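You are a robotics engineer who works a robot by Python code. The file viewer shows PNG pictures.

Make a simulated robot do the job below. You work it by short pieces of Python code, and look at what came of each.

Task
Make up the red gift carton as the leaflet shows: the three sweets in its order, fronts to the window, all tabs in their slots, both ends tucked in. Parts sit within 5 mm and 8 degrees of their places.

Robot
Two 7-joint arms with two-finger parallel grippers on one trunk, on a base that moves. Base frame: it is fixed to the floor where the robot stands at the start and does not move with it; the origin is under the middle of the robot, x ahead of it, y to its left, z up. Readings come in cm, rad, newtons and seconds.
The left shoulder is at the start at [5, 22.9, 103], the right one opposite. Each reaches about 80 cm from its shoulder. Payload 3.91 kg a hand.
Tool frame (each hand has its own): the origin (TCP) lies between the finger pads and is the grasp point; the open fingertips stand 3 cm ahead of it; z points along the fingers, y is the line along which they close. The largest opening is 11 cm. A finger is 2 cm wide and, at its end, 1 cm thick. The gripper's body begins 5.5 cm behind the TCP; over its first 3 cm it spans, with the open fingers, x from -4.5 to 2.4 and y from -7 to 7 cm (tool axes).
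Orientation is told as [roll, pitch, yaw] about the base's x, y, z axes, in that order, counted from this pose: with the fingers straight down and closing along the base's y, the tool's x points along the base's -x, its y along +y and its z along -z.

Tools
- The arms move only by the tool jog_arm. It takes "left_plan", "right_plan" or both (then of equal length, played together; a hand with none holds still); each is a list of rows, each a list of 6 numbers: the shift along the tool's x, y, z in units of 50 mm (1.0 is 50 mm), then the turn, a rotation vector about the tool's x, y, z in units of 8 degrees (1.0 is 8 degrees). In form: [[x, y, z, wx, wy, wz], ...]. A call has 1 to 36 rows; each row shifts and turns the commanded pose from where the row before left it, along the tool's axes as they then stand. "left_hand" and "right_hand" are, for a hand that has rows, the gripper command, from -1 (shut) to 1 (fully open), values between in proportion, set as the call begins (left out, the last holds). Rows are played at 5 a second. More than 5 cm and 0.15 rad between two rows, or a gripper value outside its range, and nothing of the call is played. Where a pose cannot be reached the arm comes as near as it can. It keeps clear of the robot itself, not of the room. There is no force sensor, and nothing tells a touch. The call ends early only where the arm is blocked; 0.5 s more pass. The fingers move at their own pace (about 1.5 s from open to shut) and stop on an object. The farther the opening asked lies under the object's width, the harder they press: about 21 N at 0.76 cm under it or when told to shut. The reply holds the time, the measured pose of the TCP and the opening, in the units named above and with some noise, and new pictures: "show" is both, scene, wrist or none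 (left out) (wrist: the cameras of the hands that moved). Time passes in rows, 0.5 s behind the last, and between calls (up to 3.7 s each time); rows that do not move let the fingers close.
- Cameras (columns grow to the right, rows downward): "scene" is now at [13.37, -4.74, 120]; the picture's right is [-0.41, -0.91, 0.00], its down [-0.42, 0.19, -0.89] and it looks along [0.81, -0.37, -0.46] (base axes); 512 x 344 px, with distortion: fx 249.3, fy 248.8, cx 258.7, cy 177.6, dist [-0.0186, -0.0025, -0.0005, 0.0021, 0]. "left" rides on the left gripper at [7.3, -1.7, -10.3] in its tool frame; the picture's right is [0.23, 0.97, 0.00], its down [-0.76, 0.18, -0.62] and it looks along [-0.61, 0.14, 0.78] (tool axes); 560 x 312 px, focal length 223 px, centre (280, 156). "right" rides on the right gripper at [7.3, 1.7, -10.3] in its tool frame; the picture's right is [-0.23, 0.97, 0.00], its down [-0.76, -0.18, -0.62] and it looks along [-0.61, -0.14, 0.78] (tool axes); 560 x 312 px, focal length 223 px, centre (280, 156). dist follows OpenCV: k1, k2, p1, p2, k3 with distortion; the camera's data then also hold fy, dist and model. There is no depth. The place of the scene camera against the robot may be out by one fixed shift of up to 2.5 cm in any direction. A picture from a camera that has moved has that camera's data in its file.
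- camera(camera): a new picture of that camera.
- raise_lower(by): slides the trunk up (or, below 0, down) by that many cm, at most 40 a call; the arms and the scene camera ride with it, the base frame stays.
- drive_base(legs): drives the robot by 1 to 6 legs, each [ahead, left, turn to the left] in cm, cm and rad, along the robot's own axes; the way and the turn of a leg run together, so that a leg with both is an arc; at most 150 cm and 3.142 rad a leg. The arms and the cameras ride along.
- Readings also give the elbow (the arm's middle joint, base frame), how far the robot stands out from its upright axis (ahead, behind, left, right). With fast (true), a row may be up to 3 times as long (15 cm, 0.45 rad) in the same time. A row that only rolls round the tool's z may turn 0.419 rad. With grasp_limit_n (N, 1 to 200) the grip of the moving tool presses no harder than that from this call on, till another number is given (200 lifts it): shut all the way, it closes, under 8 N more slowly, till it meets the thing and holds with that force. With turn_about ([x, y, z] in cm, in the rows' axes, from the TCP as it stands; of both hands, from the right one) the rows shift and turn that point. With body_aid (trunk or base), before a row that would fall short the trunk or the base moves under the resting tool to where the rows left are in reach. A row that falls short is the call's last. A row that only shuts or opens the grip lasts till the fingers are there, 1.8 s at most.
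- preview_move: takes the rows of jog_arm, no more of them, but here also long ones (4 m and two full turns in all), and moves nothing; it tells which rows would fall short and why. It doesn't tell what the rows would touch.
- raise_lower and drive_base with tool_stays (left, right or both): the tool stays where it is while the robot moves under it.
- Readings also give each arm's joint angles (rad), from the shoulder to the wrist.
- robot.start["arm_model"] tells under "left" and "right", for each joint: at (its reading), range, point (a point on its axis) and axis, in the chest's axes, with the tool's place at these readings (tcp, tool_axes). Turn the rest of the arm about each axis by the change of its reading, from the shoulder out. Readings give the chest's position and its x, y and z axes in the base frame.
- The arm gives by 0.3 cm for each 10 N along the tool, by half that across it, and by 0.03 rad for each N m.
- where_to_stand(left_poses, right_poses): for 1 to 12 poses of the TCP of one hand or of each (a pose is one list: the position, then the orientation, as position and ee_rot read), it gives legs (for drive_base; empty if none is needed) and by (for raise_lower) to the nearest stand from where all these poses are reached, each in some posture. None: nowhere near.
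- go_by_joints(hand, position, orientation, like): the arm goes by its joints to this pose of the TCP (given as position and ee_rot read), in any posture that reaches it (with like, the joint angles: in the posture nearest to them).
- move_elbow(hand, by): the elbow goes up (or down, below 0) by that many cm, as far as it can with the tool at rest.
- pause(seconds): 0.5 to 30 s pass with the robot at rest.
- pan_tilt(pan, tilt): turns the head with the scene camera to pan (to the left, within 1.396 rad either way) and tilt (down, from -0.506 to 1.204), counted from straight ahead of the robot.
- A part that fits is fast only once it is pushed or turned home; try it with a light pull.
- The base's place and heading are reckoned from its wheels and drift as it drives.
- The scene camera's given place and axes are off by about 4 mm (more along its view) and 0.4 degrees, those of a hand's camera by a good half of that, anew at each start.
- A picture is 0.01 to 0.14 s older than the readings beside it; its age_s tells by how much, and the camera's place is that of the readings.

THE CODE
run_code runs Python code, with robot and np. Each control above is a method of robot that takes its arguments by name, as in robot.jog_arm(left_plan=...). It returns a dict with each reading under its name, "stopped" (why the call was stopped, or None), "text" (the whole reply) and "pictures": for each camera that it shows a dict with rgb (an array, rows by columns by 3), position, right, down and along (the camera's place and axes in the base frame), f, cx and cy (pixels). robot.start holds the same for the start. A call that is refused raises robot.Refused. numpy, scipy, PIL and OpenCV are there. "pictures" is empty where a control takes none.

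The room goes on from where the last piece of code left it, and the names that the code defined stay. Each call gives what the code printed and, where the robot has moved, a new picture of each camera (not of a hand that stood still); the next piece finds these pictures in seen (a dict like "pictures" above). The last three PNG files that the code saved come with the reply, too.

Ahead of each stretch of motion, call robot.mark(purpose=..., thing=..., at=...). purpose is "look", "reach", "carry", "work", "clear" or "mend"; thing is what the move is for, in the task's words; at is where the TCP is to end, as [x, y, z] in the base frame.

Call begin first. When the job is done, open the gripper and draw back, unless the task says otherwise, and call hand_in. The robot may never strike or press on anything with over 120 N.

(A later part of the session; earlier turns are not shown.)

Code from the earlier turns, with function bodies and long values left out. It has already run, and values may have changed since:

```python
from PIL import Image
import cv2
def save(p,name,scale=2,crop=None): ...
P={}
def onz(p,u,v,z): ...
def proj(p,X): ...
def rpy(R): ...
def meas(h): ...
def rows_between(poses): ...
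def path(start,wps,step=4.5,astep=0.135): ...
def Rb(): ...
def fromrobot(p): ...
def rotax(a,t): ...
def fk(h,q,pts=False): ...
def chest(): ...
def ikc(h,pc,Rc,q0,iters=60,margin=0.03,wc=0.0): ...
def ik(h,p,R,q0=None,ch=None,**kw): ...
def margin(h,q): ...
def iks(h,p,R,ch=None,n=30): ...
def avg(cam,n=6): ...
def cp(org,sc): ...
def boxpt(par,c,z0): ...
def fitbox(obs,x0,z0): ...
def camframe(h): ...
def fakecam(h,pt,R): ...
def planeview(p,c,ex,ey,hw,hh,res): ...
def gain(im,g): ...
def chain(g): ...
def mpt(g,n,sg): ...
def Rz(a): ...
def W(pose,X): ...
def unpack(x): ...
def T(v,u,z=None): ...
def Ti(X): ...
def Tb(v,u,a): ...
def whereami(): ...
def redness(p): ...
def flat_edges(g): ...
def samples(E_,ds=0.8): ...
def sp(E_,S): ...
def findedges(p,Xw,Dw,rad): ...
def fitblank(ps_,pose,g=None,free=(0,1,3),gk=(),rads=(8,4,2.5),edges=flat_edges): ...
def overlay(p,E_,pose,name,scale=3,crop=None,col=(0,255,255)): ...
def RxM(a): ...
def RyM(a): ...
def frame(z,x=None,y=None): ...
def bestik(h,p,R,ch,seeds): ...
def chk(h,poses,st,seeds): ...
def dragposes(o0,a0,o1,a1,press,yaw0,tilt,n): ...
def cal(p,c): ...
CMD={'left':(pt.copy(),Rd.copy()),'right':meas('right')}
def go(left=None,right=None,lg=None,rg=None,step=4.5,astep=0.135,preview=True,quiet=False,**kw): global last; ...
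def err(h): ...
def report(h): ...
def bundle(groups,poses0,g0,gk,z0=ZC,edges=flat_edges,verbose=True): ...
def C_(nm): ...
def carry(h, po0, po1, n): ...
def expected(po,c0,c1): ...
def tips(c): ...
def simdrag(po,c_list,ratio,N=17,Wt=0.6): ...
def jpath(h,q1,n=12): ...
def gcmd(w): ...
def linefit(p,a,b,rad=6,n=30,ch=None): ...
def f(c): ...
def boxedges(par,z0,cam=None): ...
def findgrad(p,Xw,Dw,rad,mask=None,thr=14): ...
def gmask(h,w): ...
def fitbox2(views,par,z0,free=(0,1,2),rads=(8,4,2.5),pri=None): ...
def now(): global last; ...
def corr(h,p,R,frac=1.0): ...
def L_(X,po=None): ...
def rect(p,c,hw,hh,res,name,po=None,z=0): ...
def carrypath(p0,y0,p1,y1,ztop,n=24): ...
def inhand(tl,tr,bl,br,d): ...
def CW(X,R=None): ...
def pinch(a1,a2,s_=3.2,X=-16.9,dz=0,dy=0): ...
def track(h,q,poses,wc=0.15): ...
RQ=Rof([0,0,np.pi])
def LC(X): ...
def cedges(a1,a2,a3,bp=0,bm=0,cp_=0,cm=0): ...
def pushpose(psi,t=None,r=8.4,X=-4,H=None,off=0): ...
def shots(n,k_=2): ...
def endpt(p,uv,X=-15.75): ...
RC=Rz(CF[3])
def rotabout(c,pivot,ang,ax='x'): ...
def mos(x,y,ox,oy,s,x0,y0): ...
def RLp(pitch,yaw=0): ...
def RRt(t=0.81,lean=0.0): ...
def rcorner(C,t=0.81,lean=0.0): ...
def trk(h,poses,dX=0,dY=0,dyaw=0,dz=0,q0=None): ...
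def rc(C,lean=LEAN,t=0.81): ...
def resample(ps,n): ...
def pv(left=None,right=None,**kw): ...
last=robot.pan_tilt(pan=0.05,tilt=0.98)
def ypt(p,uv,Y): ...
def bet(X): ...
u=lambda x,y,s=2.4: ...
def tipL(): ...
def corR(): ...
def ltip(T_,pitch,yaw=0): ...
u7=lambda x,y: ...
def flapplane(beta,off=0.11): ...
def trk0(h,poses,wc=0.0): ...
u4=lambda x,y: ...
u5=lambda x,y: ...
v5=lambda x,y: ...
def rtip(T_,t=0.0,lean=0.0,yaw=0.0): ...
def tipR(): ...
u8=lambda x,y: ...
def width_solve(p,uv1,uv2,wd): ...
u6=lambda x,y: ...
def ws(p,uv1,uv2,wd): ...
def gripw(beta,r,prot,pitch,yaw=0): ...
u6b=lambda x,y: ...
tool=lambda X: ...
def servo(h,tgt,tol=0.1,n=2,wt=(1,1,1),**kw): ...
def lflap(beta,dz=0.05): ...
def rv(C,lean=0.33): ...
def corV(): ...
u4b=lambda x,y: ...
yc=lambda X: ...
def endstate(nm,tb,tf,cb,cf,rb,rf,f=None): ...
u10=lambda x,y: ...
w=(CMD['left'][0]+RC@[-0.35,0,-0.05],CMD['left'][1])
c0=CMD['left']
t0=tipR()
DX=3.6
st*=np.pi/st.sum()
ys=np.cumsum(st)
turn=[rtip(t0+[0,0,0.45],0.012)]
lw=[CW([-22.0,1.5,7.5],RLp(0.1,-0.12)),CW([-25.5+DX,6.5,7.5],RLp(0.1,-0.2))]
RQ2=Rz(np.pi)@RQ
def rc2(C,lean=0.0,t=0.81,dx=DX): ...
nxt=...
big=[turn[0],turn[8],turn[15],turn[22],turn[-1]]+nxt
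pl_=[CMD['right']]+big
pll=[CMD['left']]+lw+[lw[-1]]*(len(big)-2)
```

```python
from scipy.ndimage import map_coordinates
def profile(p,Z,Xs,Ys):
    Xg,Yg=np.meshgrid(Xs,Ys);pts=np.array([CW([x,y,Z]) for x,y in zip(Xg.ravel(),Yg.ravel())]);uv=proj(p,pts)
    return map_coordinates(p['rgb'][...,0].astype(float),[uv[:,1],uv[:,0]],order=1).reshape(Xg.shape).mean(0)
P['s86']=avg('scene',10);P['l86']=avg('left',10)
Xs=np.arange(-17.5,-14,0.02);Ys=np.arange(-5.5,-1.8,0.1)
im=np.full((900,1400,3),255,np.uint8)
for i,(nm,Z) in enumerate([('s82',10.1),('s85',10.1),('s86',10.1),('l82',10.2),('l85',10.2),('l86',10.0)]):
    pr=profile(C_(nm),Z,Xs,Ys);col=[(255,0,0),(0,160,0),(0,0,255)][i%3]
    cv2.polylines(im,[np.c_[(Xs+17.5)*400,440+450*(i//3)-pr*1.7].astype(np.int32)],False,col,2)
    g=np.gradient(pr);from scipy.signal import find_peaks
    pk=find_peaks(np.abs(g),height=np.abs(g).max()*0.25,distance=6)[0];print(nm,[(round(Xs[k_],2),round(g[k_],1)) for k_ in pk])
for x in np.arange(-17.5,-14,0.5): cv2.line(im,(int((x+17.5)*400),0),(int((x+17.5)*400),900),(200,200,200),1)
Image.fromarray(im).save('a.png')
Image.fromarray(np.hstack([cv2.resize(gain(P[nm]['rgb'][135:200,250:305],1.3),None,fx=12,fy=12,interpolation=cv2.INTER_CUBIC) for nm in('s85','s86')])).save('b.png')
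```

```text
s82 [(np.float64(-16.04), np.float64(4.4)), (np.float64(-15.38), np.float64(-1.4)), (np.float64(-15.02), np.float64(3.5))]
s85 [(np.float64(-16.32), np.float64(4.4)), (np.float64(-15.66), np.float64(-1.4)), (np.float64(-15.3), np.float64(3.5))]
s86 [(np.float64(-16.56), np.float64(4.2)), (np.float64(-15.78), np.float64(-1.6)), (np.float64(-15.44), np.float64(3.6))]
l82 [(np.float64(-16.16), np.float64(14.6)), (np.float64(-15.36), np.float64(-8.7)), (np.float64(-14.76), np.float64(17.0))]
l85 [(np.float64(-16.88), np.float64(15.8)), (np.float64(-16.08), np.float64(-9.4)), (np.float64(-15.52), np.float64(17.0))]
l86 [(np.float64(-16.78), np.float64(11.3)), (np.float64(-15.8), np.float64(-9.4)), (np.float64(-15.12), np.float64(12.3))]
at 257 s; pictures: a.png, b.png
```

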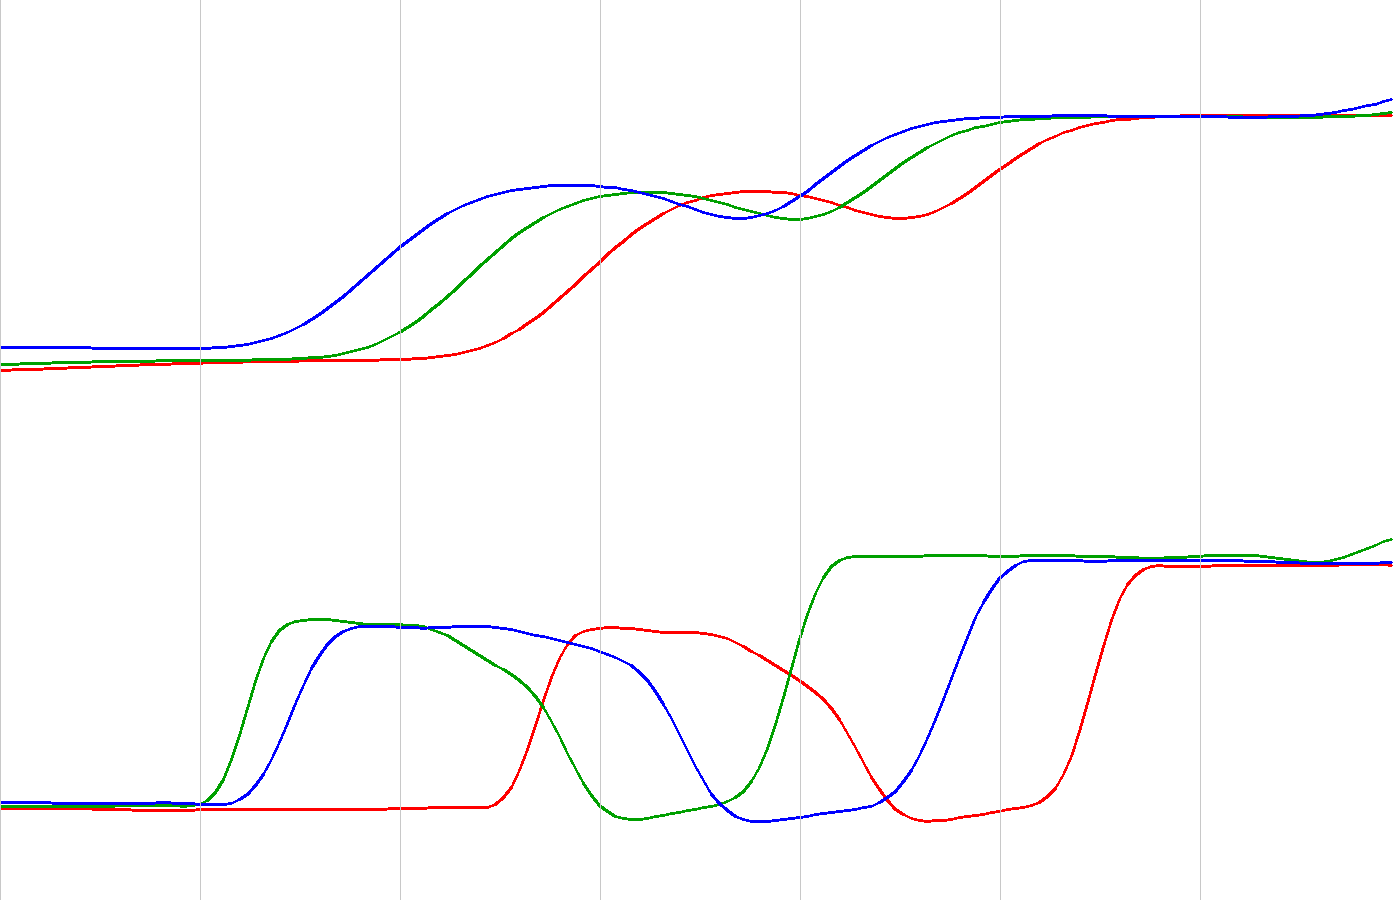

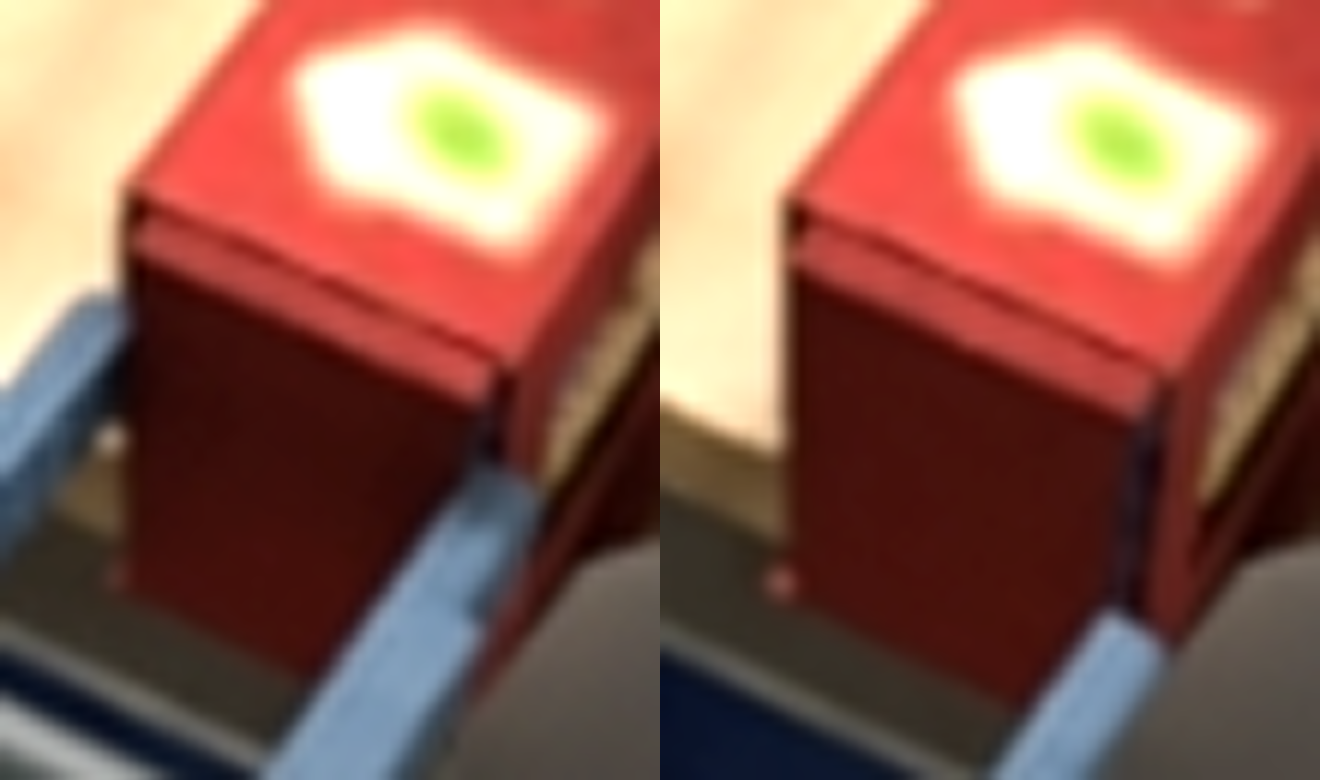

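```python
CMD['left']=meas('left');FY=-3.45
lw=[ltip([-18.1,-3.1,7.3],0.12,-0.02),ltip([-17.7,-3.3,7.6],0.12,-0.01),ltip([-17.3,FY,7.8],0.12),ltip([-16.8,FY,7.9],0.12),ltip([-16.25,FY,7.9],0.12),ltip([-15.7,FY,7.9],0.12)]
robot.mark(purpose='work',thing='press the near end flap home',at=list(lw[-1][0]))
ok=go(left=lw,lg=gcmd(2.0));print(tipL(),tipR(),last['left_grip_width'],last['right_grip_width'])
shots(87,8)
def gapS(nm,x0=-17.5,x1=-14,yc_=-3.65):
    Xs=np.arange(x0,x1,0.02);pr=profile(C_(nm),10.1,Xs,np.arange(yc_-1.85,yc_+1.85,0.1));g=np.gradient(pr)
    pk=find_peaks(np.abs(g),height=np.abs(g).max()*0.2,distance=6)[0];print(nm,[(float(round(Xs[k_],2)),float(round(g[k_],1))) for k_ in pk])
gapS('s87');gapS('l87')
save(gain(P['l87']['rgb'],1.4),'a.png',6,(190,0,400,200));save(gain(P['s87']['rgb'],1.3),'b.png',10,(230,115,330,215))
```

```text
left at [44.76 20.   98.48] err [-0.262  0.043  0.233] [ 0.003  0.003 -0.008] grip 1.99 q [ 0.83  0.62 -1.85  2.34 -0.81 -1.35 -1.57]
[-15.948  -3.373   8.128] [ 0.403 -3.367  7.241] 1.99 6.51
s87 [(-16.54, -1.2), (-16.02, 2.7), (-15.46, 4.8)]
l87 [(-17.36, -4.1), (-16.36, 6.5), (-16.02, -4.4), (-15.48, 14.6)]
at 258 s; pictures: scene, left, a.png, b.png
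```

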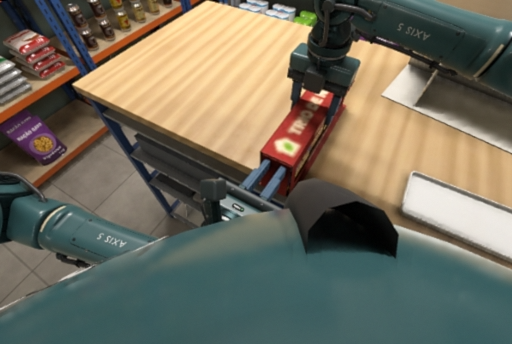

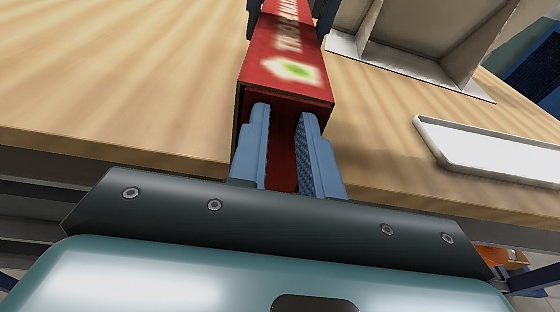

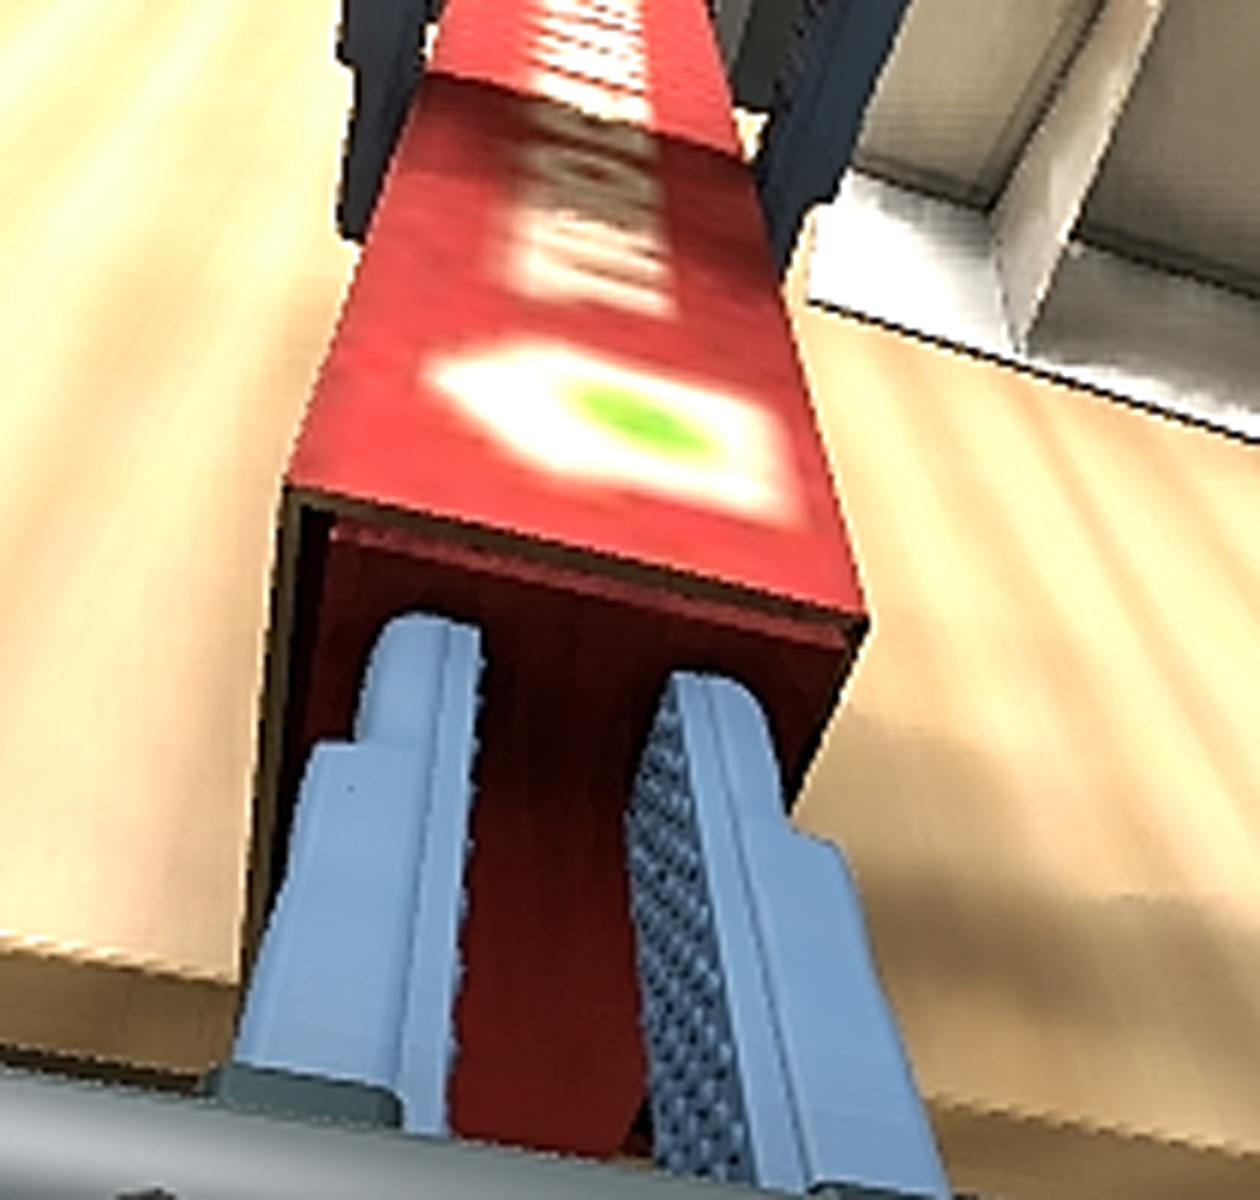

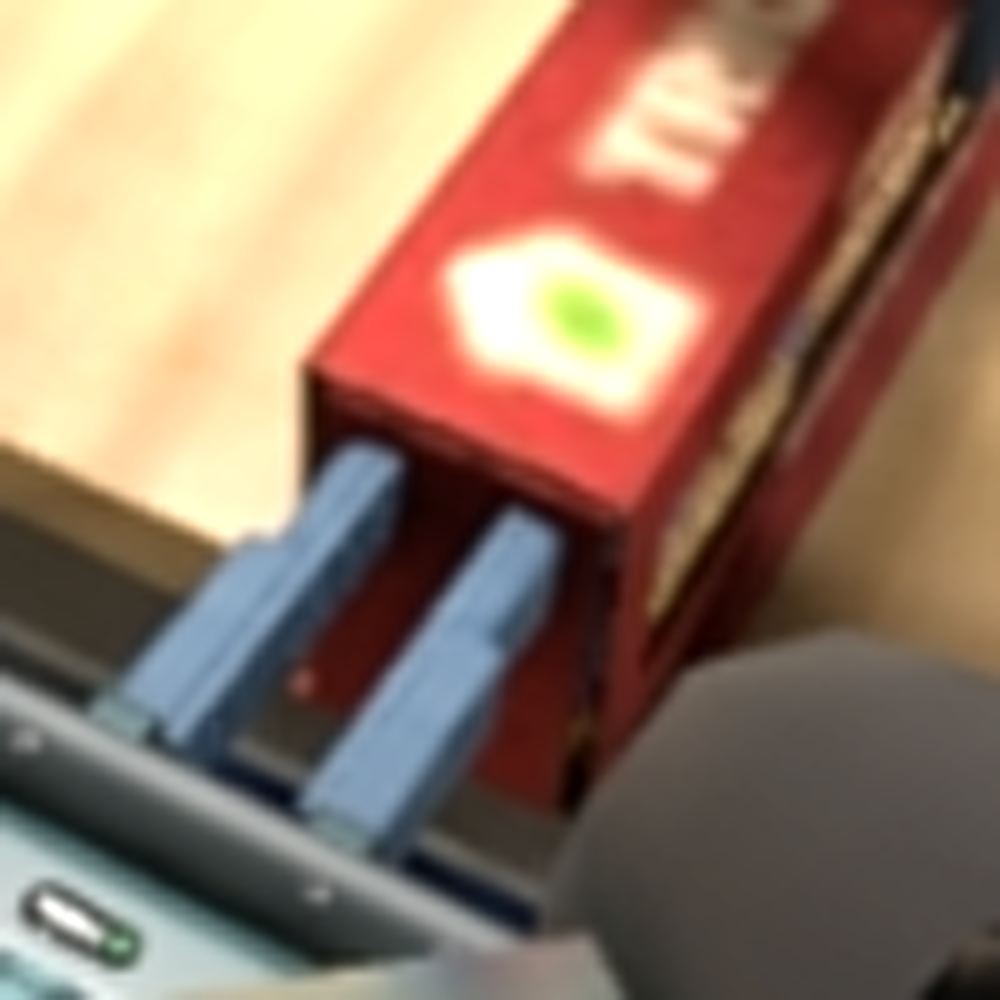

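```python
w=(CMD['left'][0]+RC@[0.32,0,-0.05],CMD['left'][1])
robot.mark(purpose='work',thing='press the near end flap home',at=list(w[0]))
ok=go(left=[w]);print(tipL(),tipR(),last['left_grip_width'],last['right_grip_width'])
shots(88,8);gapS('s88');gapS('l88')
save(gain(P['l88']['rgb'],1.4),'a.png',6,(190,0,400,200))
```

```text
left at [44.86 19.98 98.5 ] err [-0.475 -0.046  0.303] [ 0.004  0.004 -0.005] grip 1.99 q [ 0.83  0.61 -1.85  2.34 -0.8  -1.35 -1.57]
[-15.854  -3.405   8.145] [ 0.409 -3.367  7.241] 1.99 6.51
s88 [(-15.52, 5.9)]
l88 [(-16.8, -3.6), (-15.68, -3.1), (-15.5, 5.1), (-15.0, 13.6)]
at 259 s; pictures: scene, a.png
```

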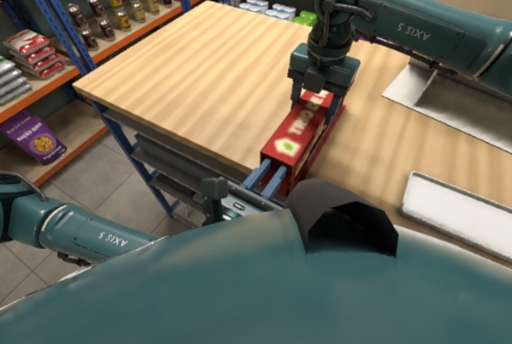

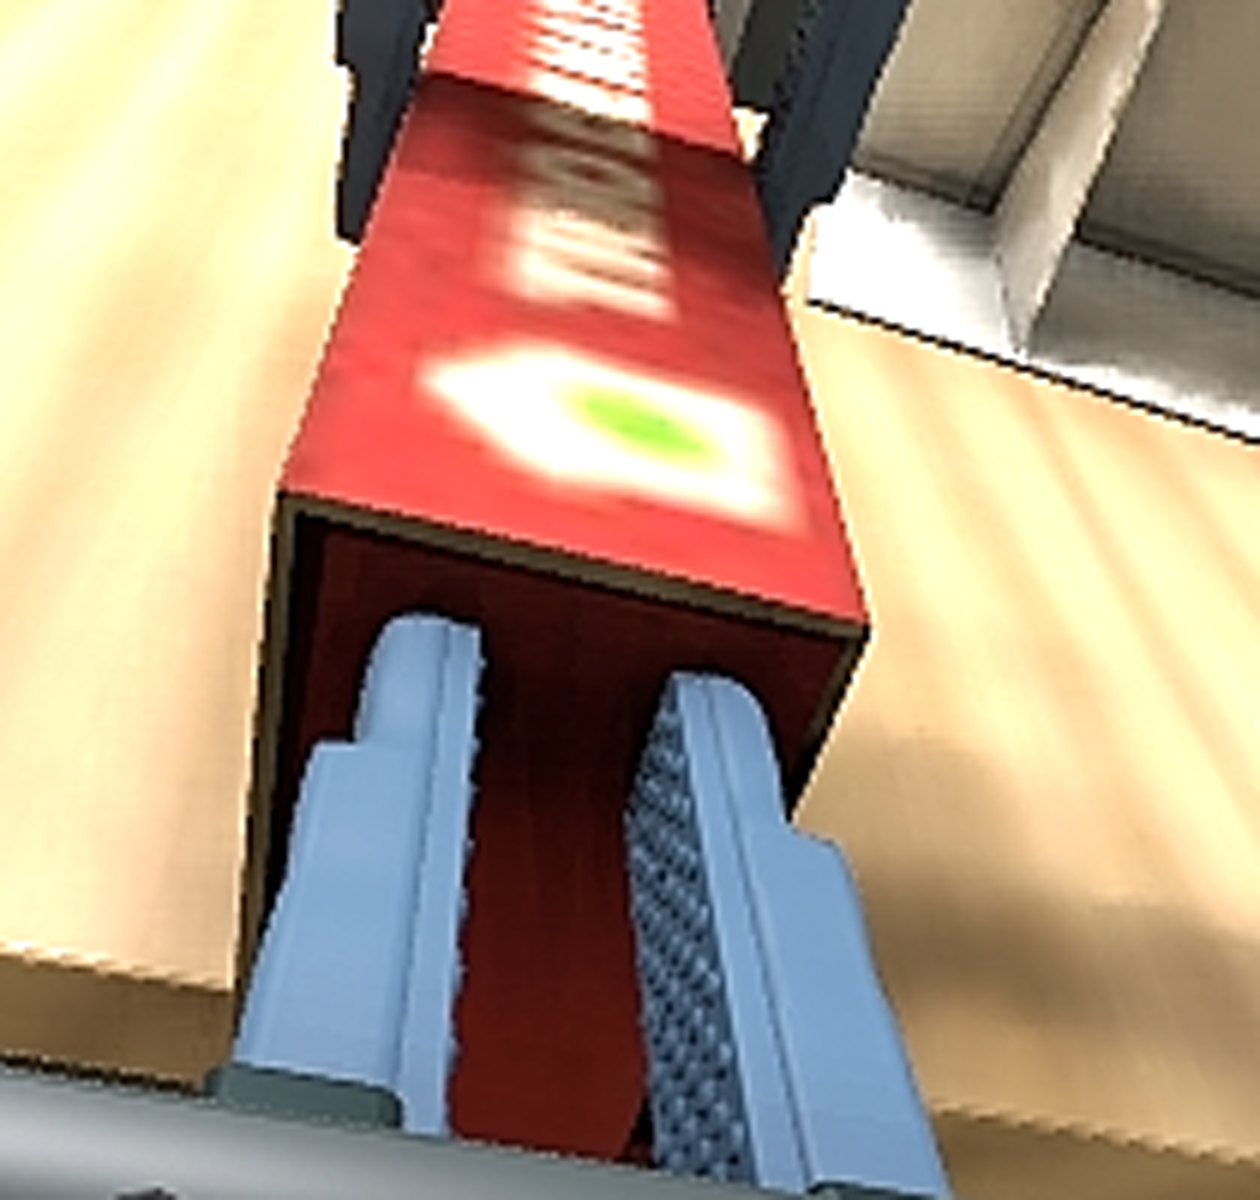

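```python
CMD['left']=meas('left')
lw=[ltip([-18.0,-3.2,7.9],0.12,-0.02)]
robot.mark(purpose='clear',thing='near end flap',at=list(lw[-1][0]))
ok=go(left=lw,lg=gcmd(8.2));print(tipL(),tipR(),last['left_grip_width'],last['right_grip_width'])
shots(89,8);gapS('s89');gapS('l89')
save(gain(P['l89']['rgb'],1.6),'a.png',6,(190,0,400,200));save(gain(P['s89']['rgb'],1.3),'b.png',10,(230,115,330,215))
```

```text
left at [42.73 20.09 98.12] err [ 0.02   0.325 -0.127] [-0.002 -0.004 -0.002] grip 8.17 q [ 0.81  0.67 -1.88  2.38 -0.87 -1.33 -1.55]
[-17.91   -2.894   7.782] [ 0.392 -3.353  7.241] 8.17 6.5
s89 [(-15.56, 5.4)]
l89 [(-16.22, -3.9), (-16.04, 6.8), (-15.46, 9.7)]
at 260 s; pictures: scene, left, a.png, b.png
```

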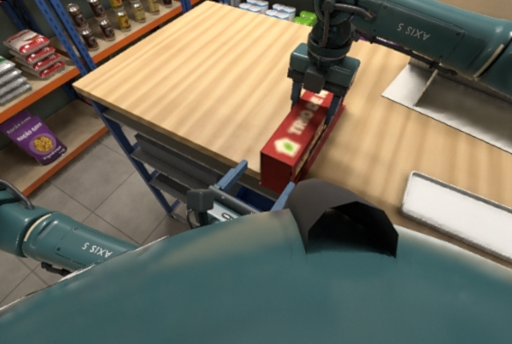

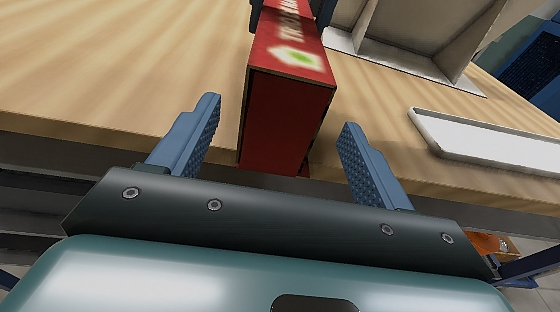

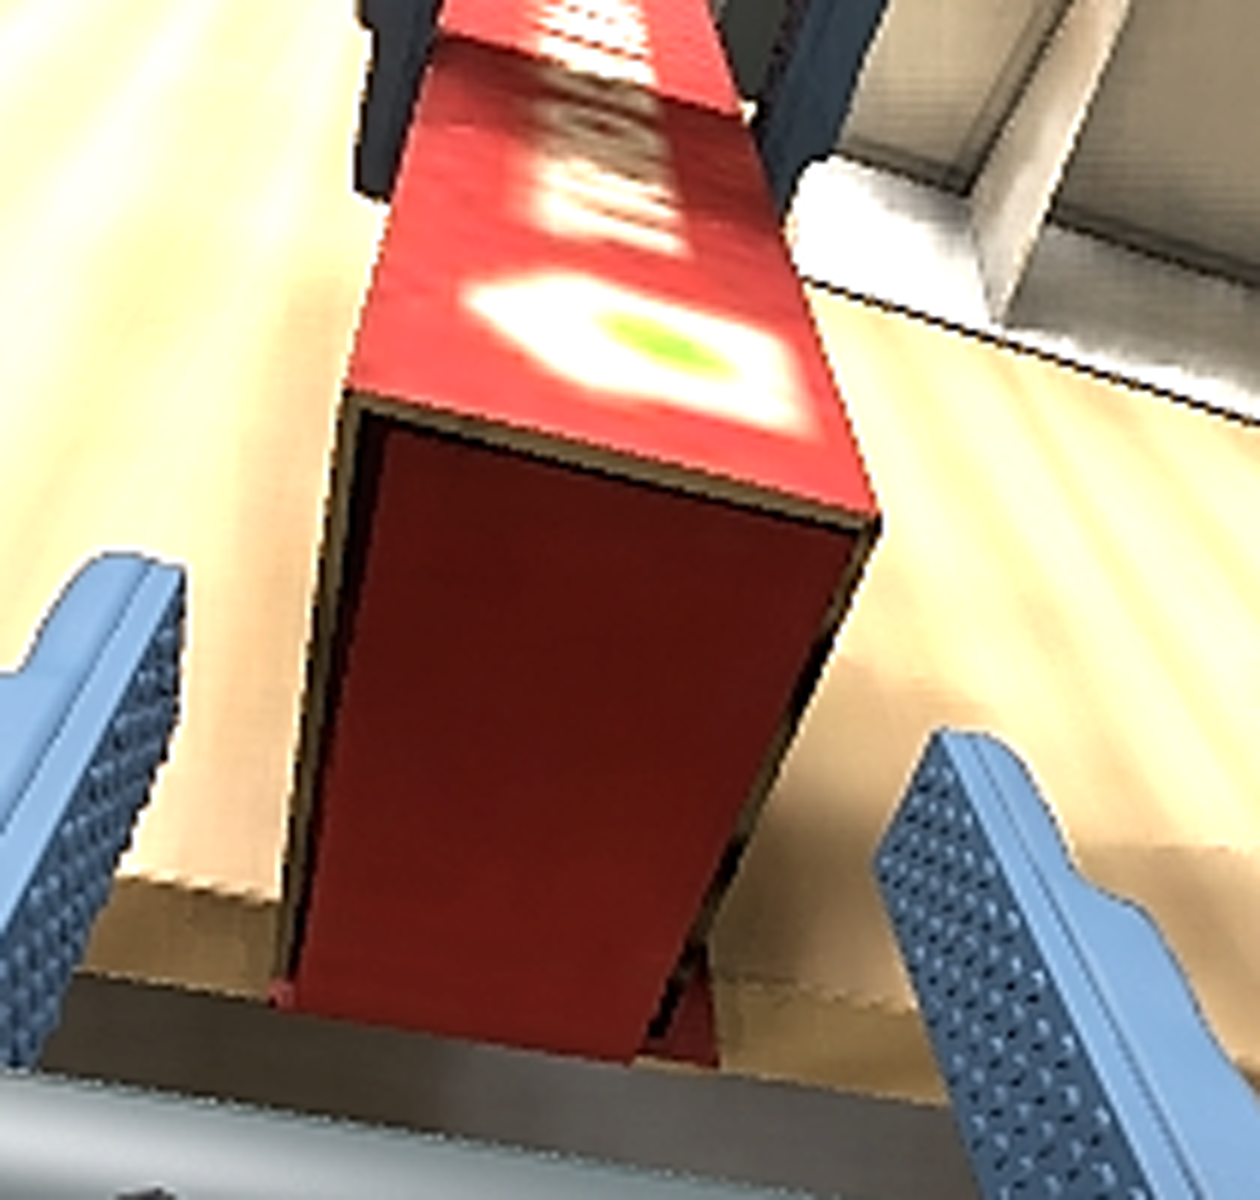

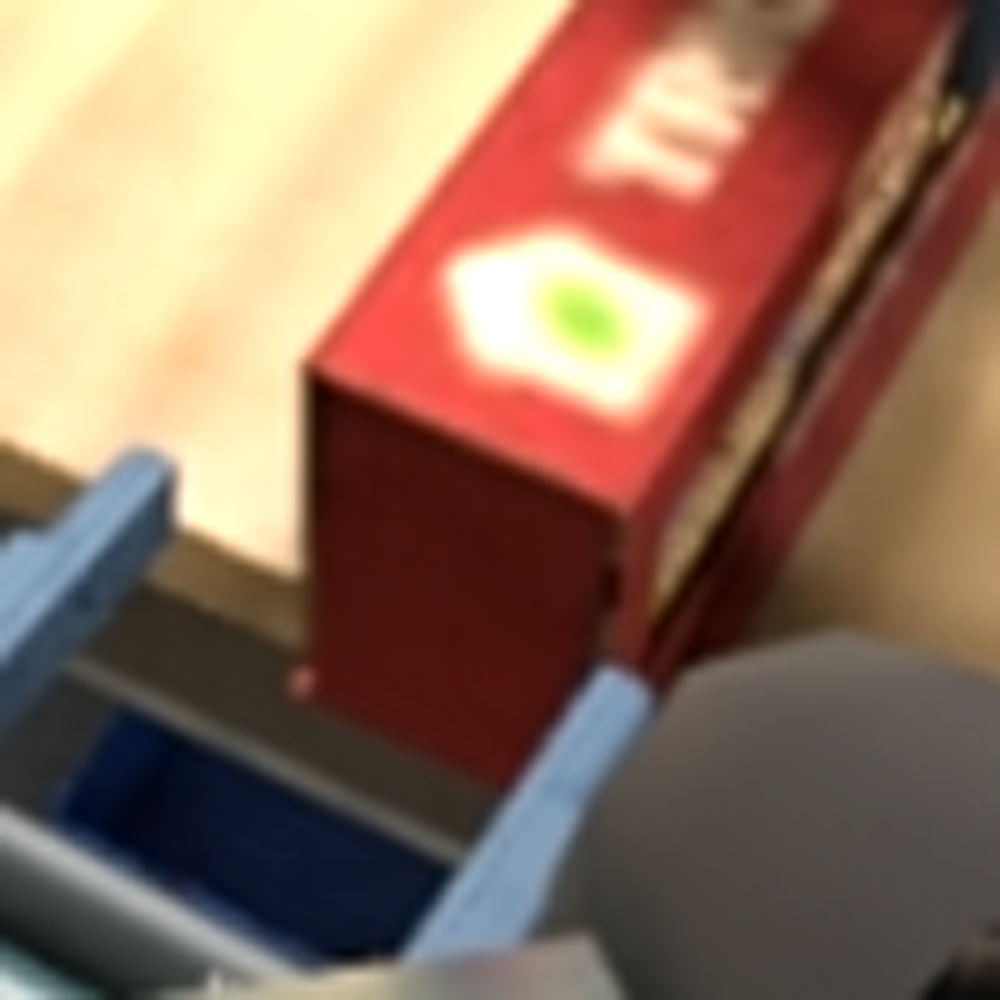

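```python
b=C_('l89')
print('top',ws(b,u6b(344,390),u6b(884,520),6.4),'crease',ws(b,u6b(387,428),u6b(851,536),5.62),'root',ws(b,u6b(297,1013),u6b(632,1062),5.62))
print('lip',ws(b,u6b(272,1003),u6b(720,1068),7.47))
for nm,uv in [('back panel foot',(283,978)),('front panel foot',(657,1040)),('root b',(297,1013)),('root f',(632,1062))]: print(nm,LC(onz(b,*u6b(*uv),90.22)),LC(onz(b,*u6b(*uv),90.0)))
save(gain(P['l89']['rgb'],2.5),'a.png',14,(225,150,320,190));save(gain(P['l89']['rgb'],2.5),'b.png',14,(240,55,345,110))
```

```text
top (array([-15.38,  -0.31,  10.03]), array([-15.4 ,  -6.71,   9.98])) crease (array([-15.28,  -0.83,   9.66]), array([-15.29,  -6.45,   9.64])) root (array([-15.74,  -0.86,  -0.1 ]), array([-15.7 ,  -6.48,  -0.07]))
lip (array([-15.87,  -0.45,   0.19]), array([-15.8 ,  -7.92,   0.25]))
back panel foot [-15.328  -0.549   0.22 ] [-15.132  -0.542   0.   ]
front panel foot [-15.38   -6.853   0.22 ] [-15.185  -6.93    0.   ]
root b [-16.015  -0.867   0.22 ] [-15.828  -0.864   0.   ]
root f [-15.948  -6.39    0.22 ] [-15.76   -6.461   0.   ]
at 260 s; pictures: a.png, b.png
```

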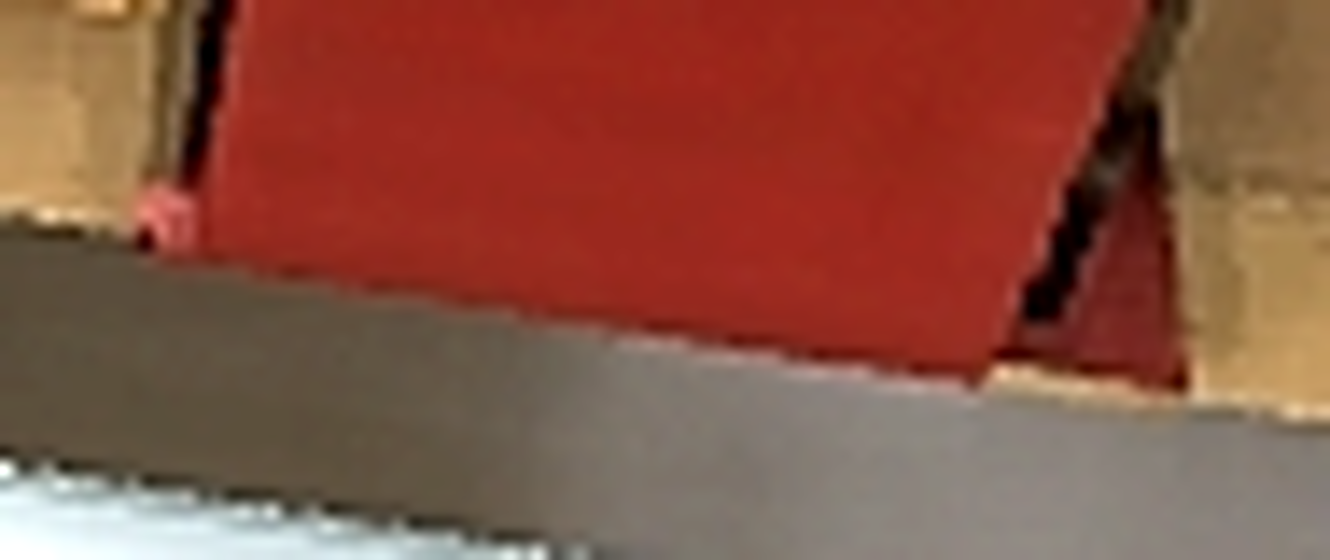

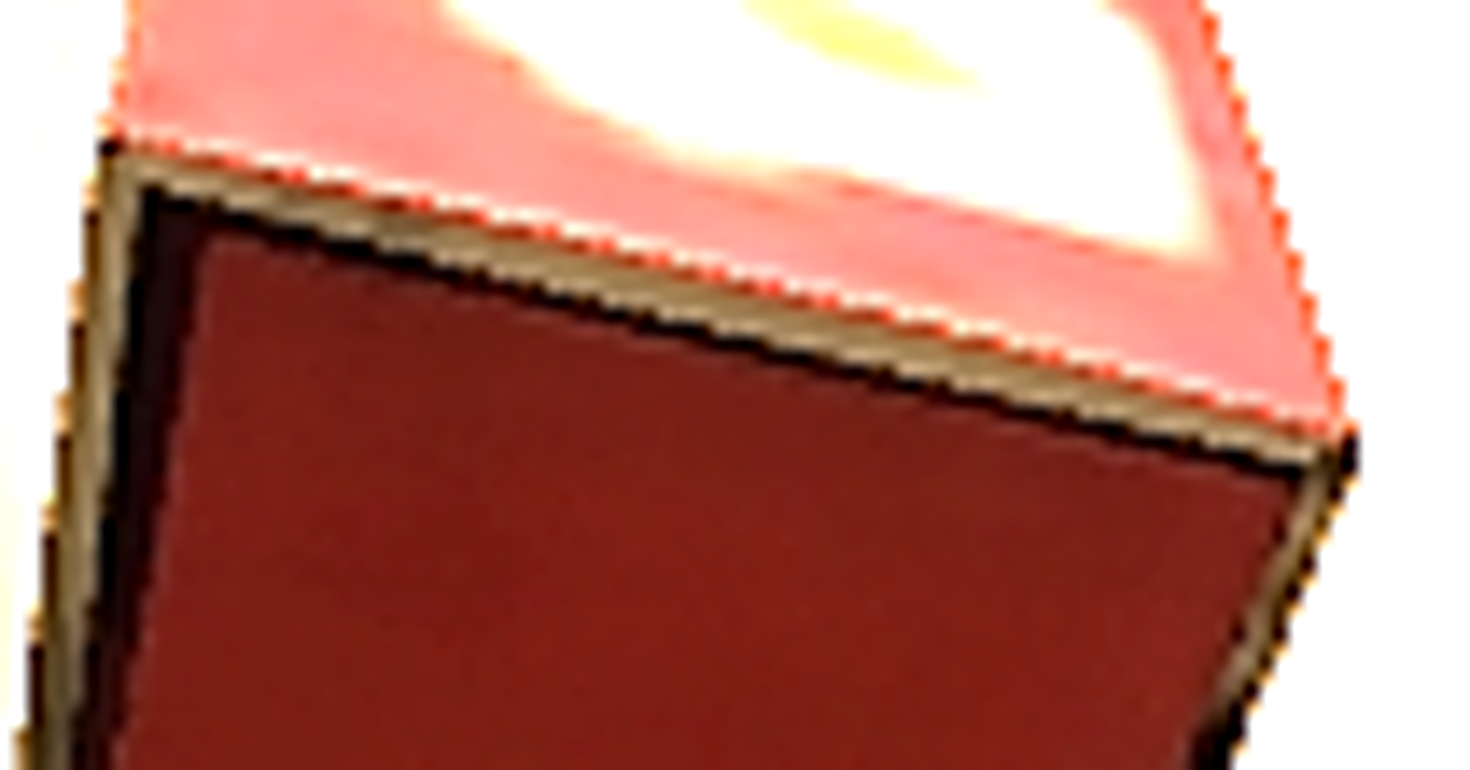

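```python
ims=[]
for nm in('l87','l88'):
    im=np.clip(255*(P[nm]['rgb'][72:140,230:340]/255.)**0.55*1.25,0,255).astype(np.uint8)
    ims.append(cv2.resize(im,None,fx=12,fy=12,interpolation=cv2.INTER_CUBIC))
Image.fromarray(np.vstack(ims)).save('a.png')
print([k for k in P])
```

```text
['s0', 'l0', 'r0', 's1', 's2', 's3', 'l3', 'r3', 's4', 's5', 'l5', 's6', 'l6', 'r6', 's7', 'l7', 'r7', 's8', 'l8', 'r8', 'l9', 's9', 's10', 'l10', 'r10', 's11', 's12', 'l12', 'r12', 'l13', 's13', 'l14', 'l15', 's16', 'l16', 's17', 's18', 'r18', 'r19', 's19', 'r20', 'r21', 's22', 'r22', 's23', 'r23', 'l23', 's24', 'r24', 'l24', 'r25', 's25', 'r26', 'r27', 's27', 'r28', 's28', 'r29', 's29', 'r30', 'r31', 's31', 'r32', 'r33', 'r34', 's34', 'r35', 's35', 'r36', 'r37', 's37', 'r38', 'r39', 'r40', 'r41', 's41', 'l42', 's42', 'l43', 'l44', 'l45', 's45', 'r45', 'l46', 's46', 'r46', 'l47', 's47', 'r47', 'l48', 's48', 'r48', 'l49', 's49', 'r49', 'l50', 's50', 'r50', 'l51', 's51', 'r51', 'l52', 's52', 'r52', 'l53', 's53', 'r53', 'l54', 's54', 'r54', 'l55', 's55', 'r55', 'l56', 's56', 'r56', 'l57', 's57', 'r57', 'l58', 's58', 'r58', 'l59', 'r59', 'l60', 's60', 'r60', 'l61', 's61', 'r61', 'l62', 's62', 'r62', 'l63a', 'r63', 'l64', 's64', 'r64', 'l65', 's65', 'r65', 'l66', 's66', 'r66', 'l67', 's67', 'r67', 'l68', 's68', 'r68', 'l69', 's69', 'r69', 'l70', 's70', 'r70', 'l71', 's71', 'r71', 'l72', 's72', 'r72', 'l73', 's73', 'r73', 'l74', 's74', 'r74', 'l75', 's75', 'r75', 'l76', 's76', 'r76', 'l77', 's77', 'r77', 'l78', 's78', 'r78', 'l79', 's79', 'r79', 'l80', 's80', 'r80', 'l81', 's81', 'r81', 'l82', 's82', 'r82', 'l83', 's83', 'r83', 'l84', 's84', 'r84', 'l85', 's85', 'r85', 'l86', 's86', 'r86', 'l87', 's87', 'r87', 'l88', 's88', 'r88', 'l89', 's89', 'r89']
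at 260 s; pictures: a.png
```

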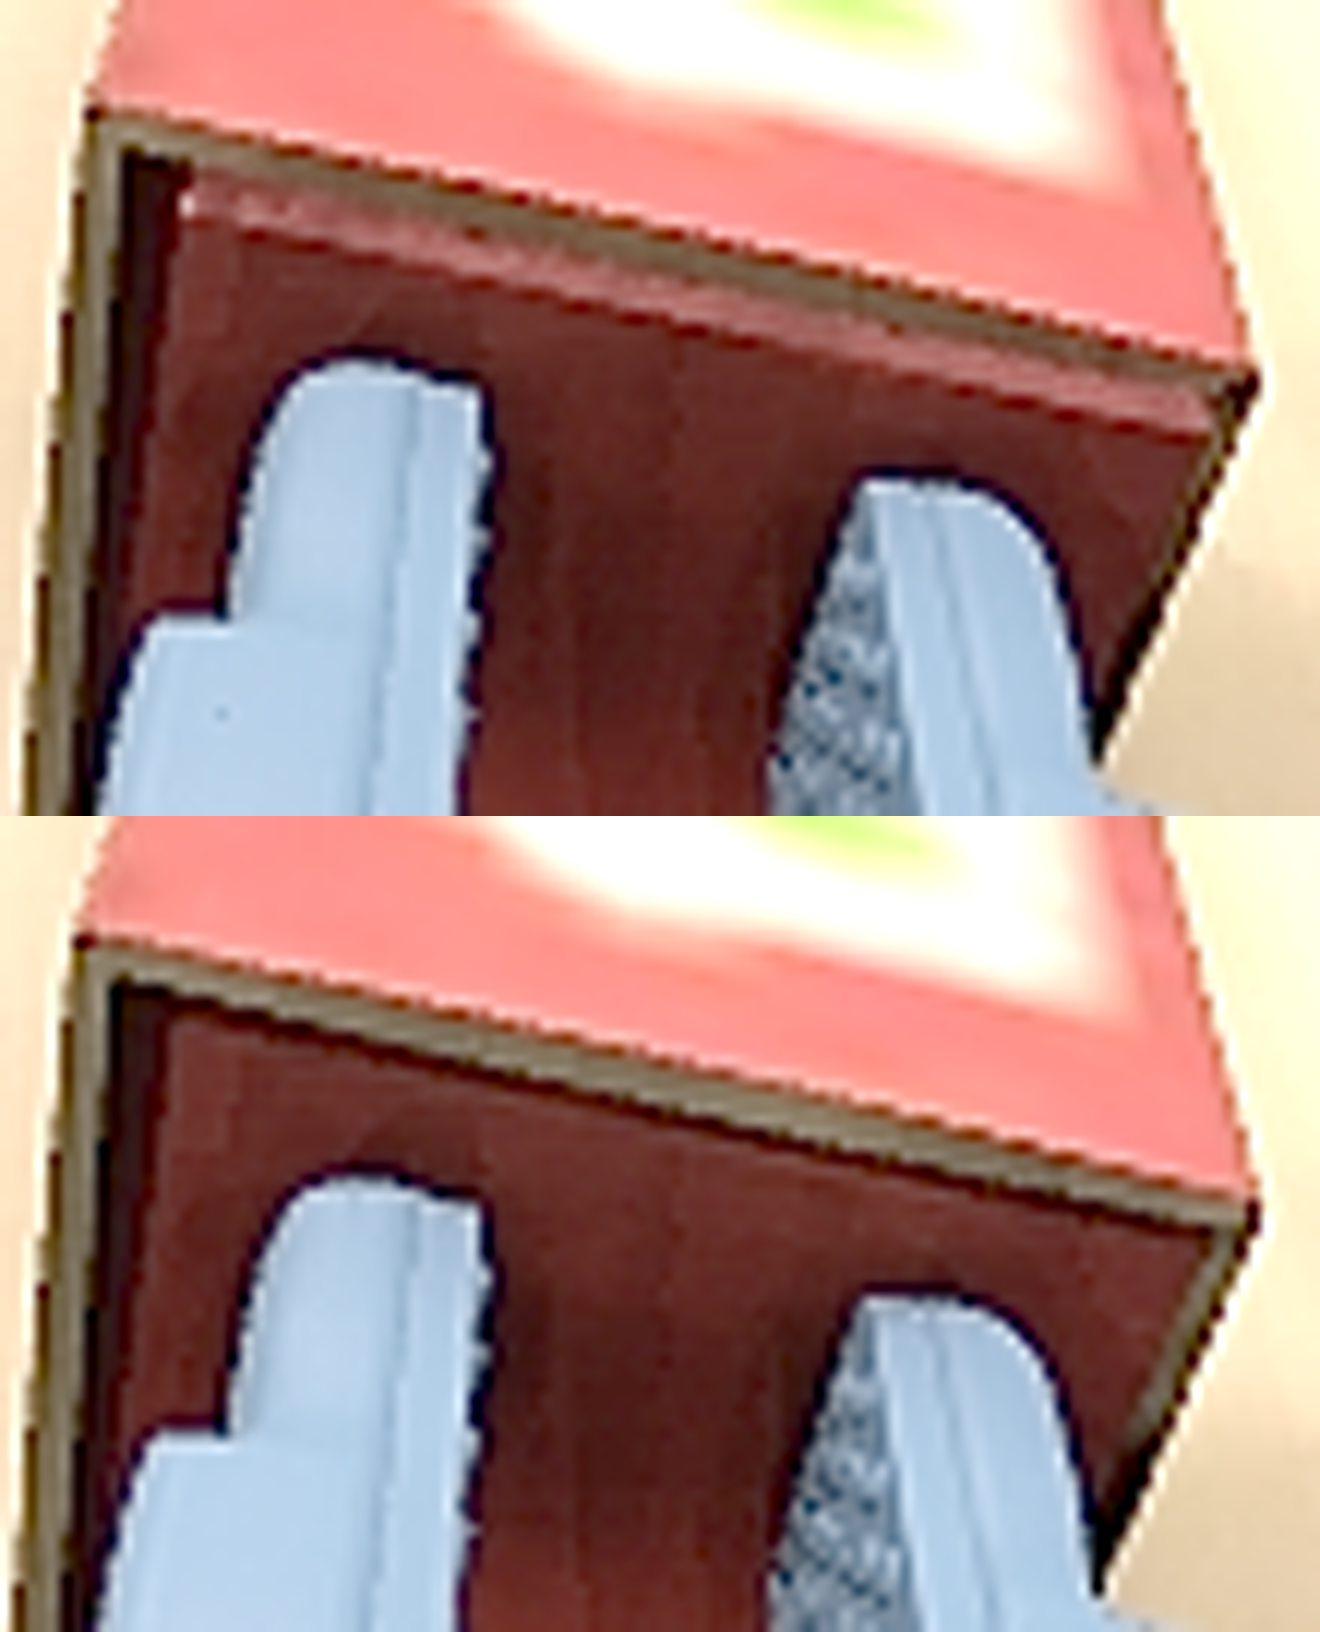

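```python
ims=[cv2.resize(P[k]['rgb'],(512,300)) for k in['s2','s3','l3','r3','s4','s5','l5','s6','l6']]
Image.fromarray(np.vstack([np.hstack(ims[i:i+3]) for i in(0,3,6)])).save('a.png')
```

```text
at 260 s; pictures: a.png
```

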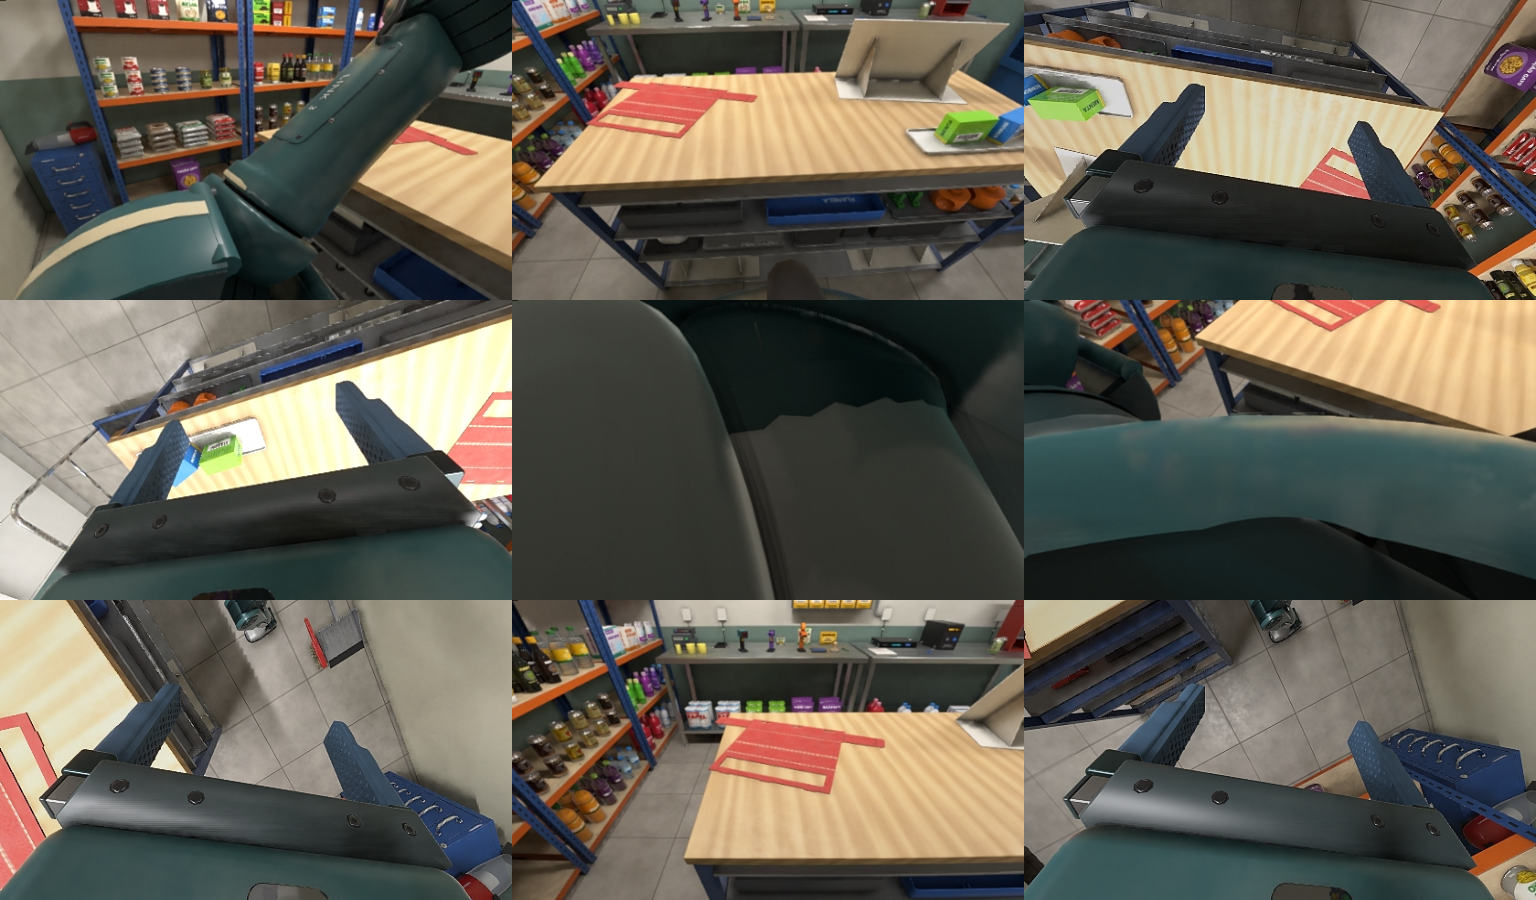

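```python
ims=[cv2.resize(P[k]['rgb'],(512,300)) for k in['s7','s8','l8','l9','s9','s10','l10','r10','s11']]
Image.fromarray(np.vstack([np.hstack(ims[i:i+3]) for i in(0,3,6)])).save('a.png')
```

```text
at 260 s; pictures: a.png
```

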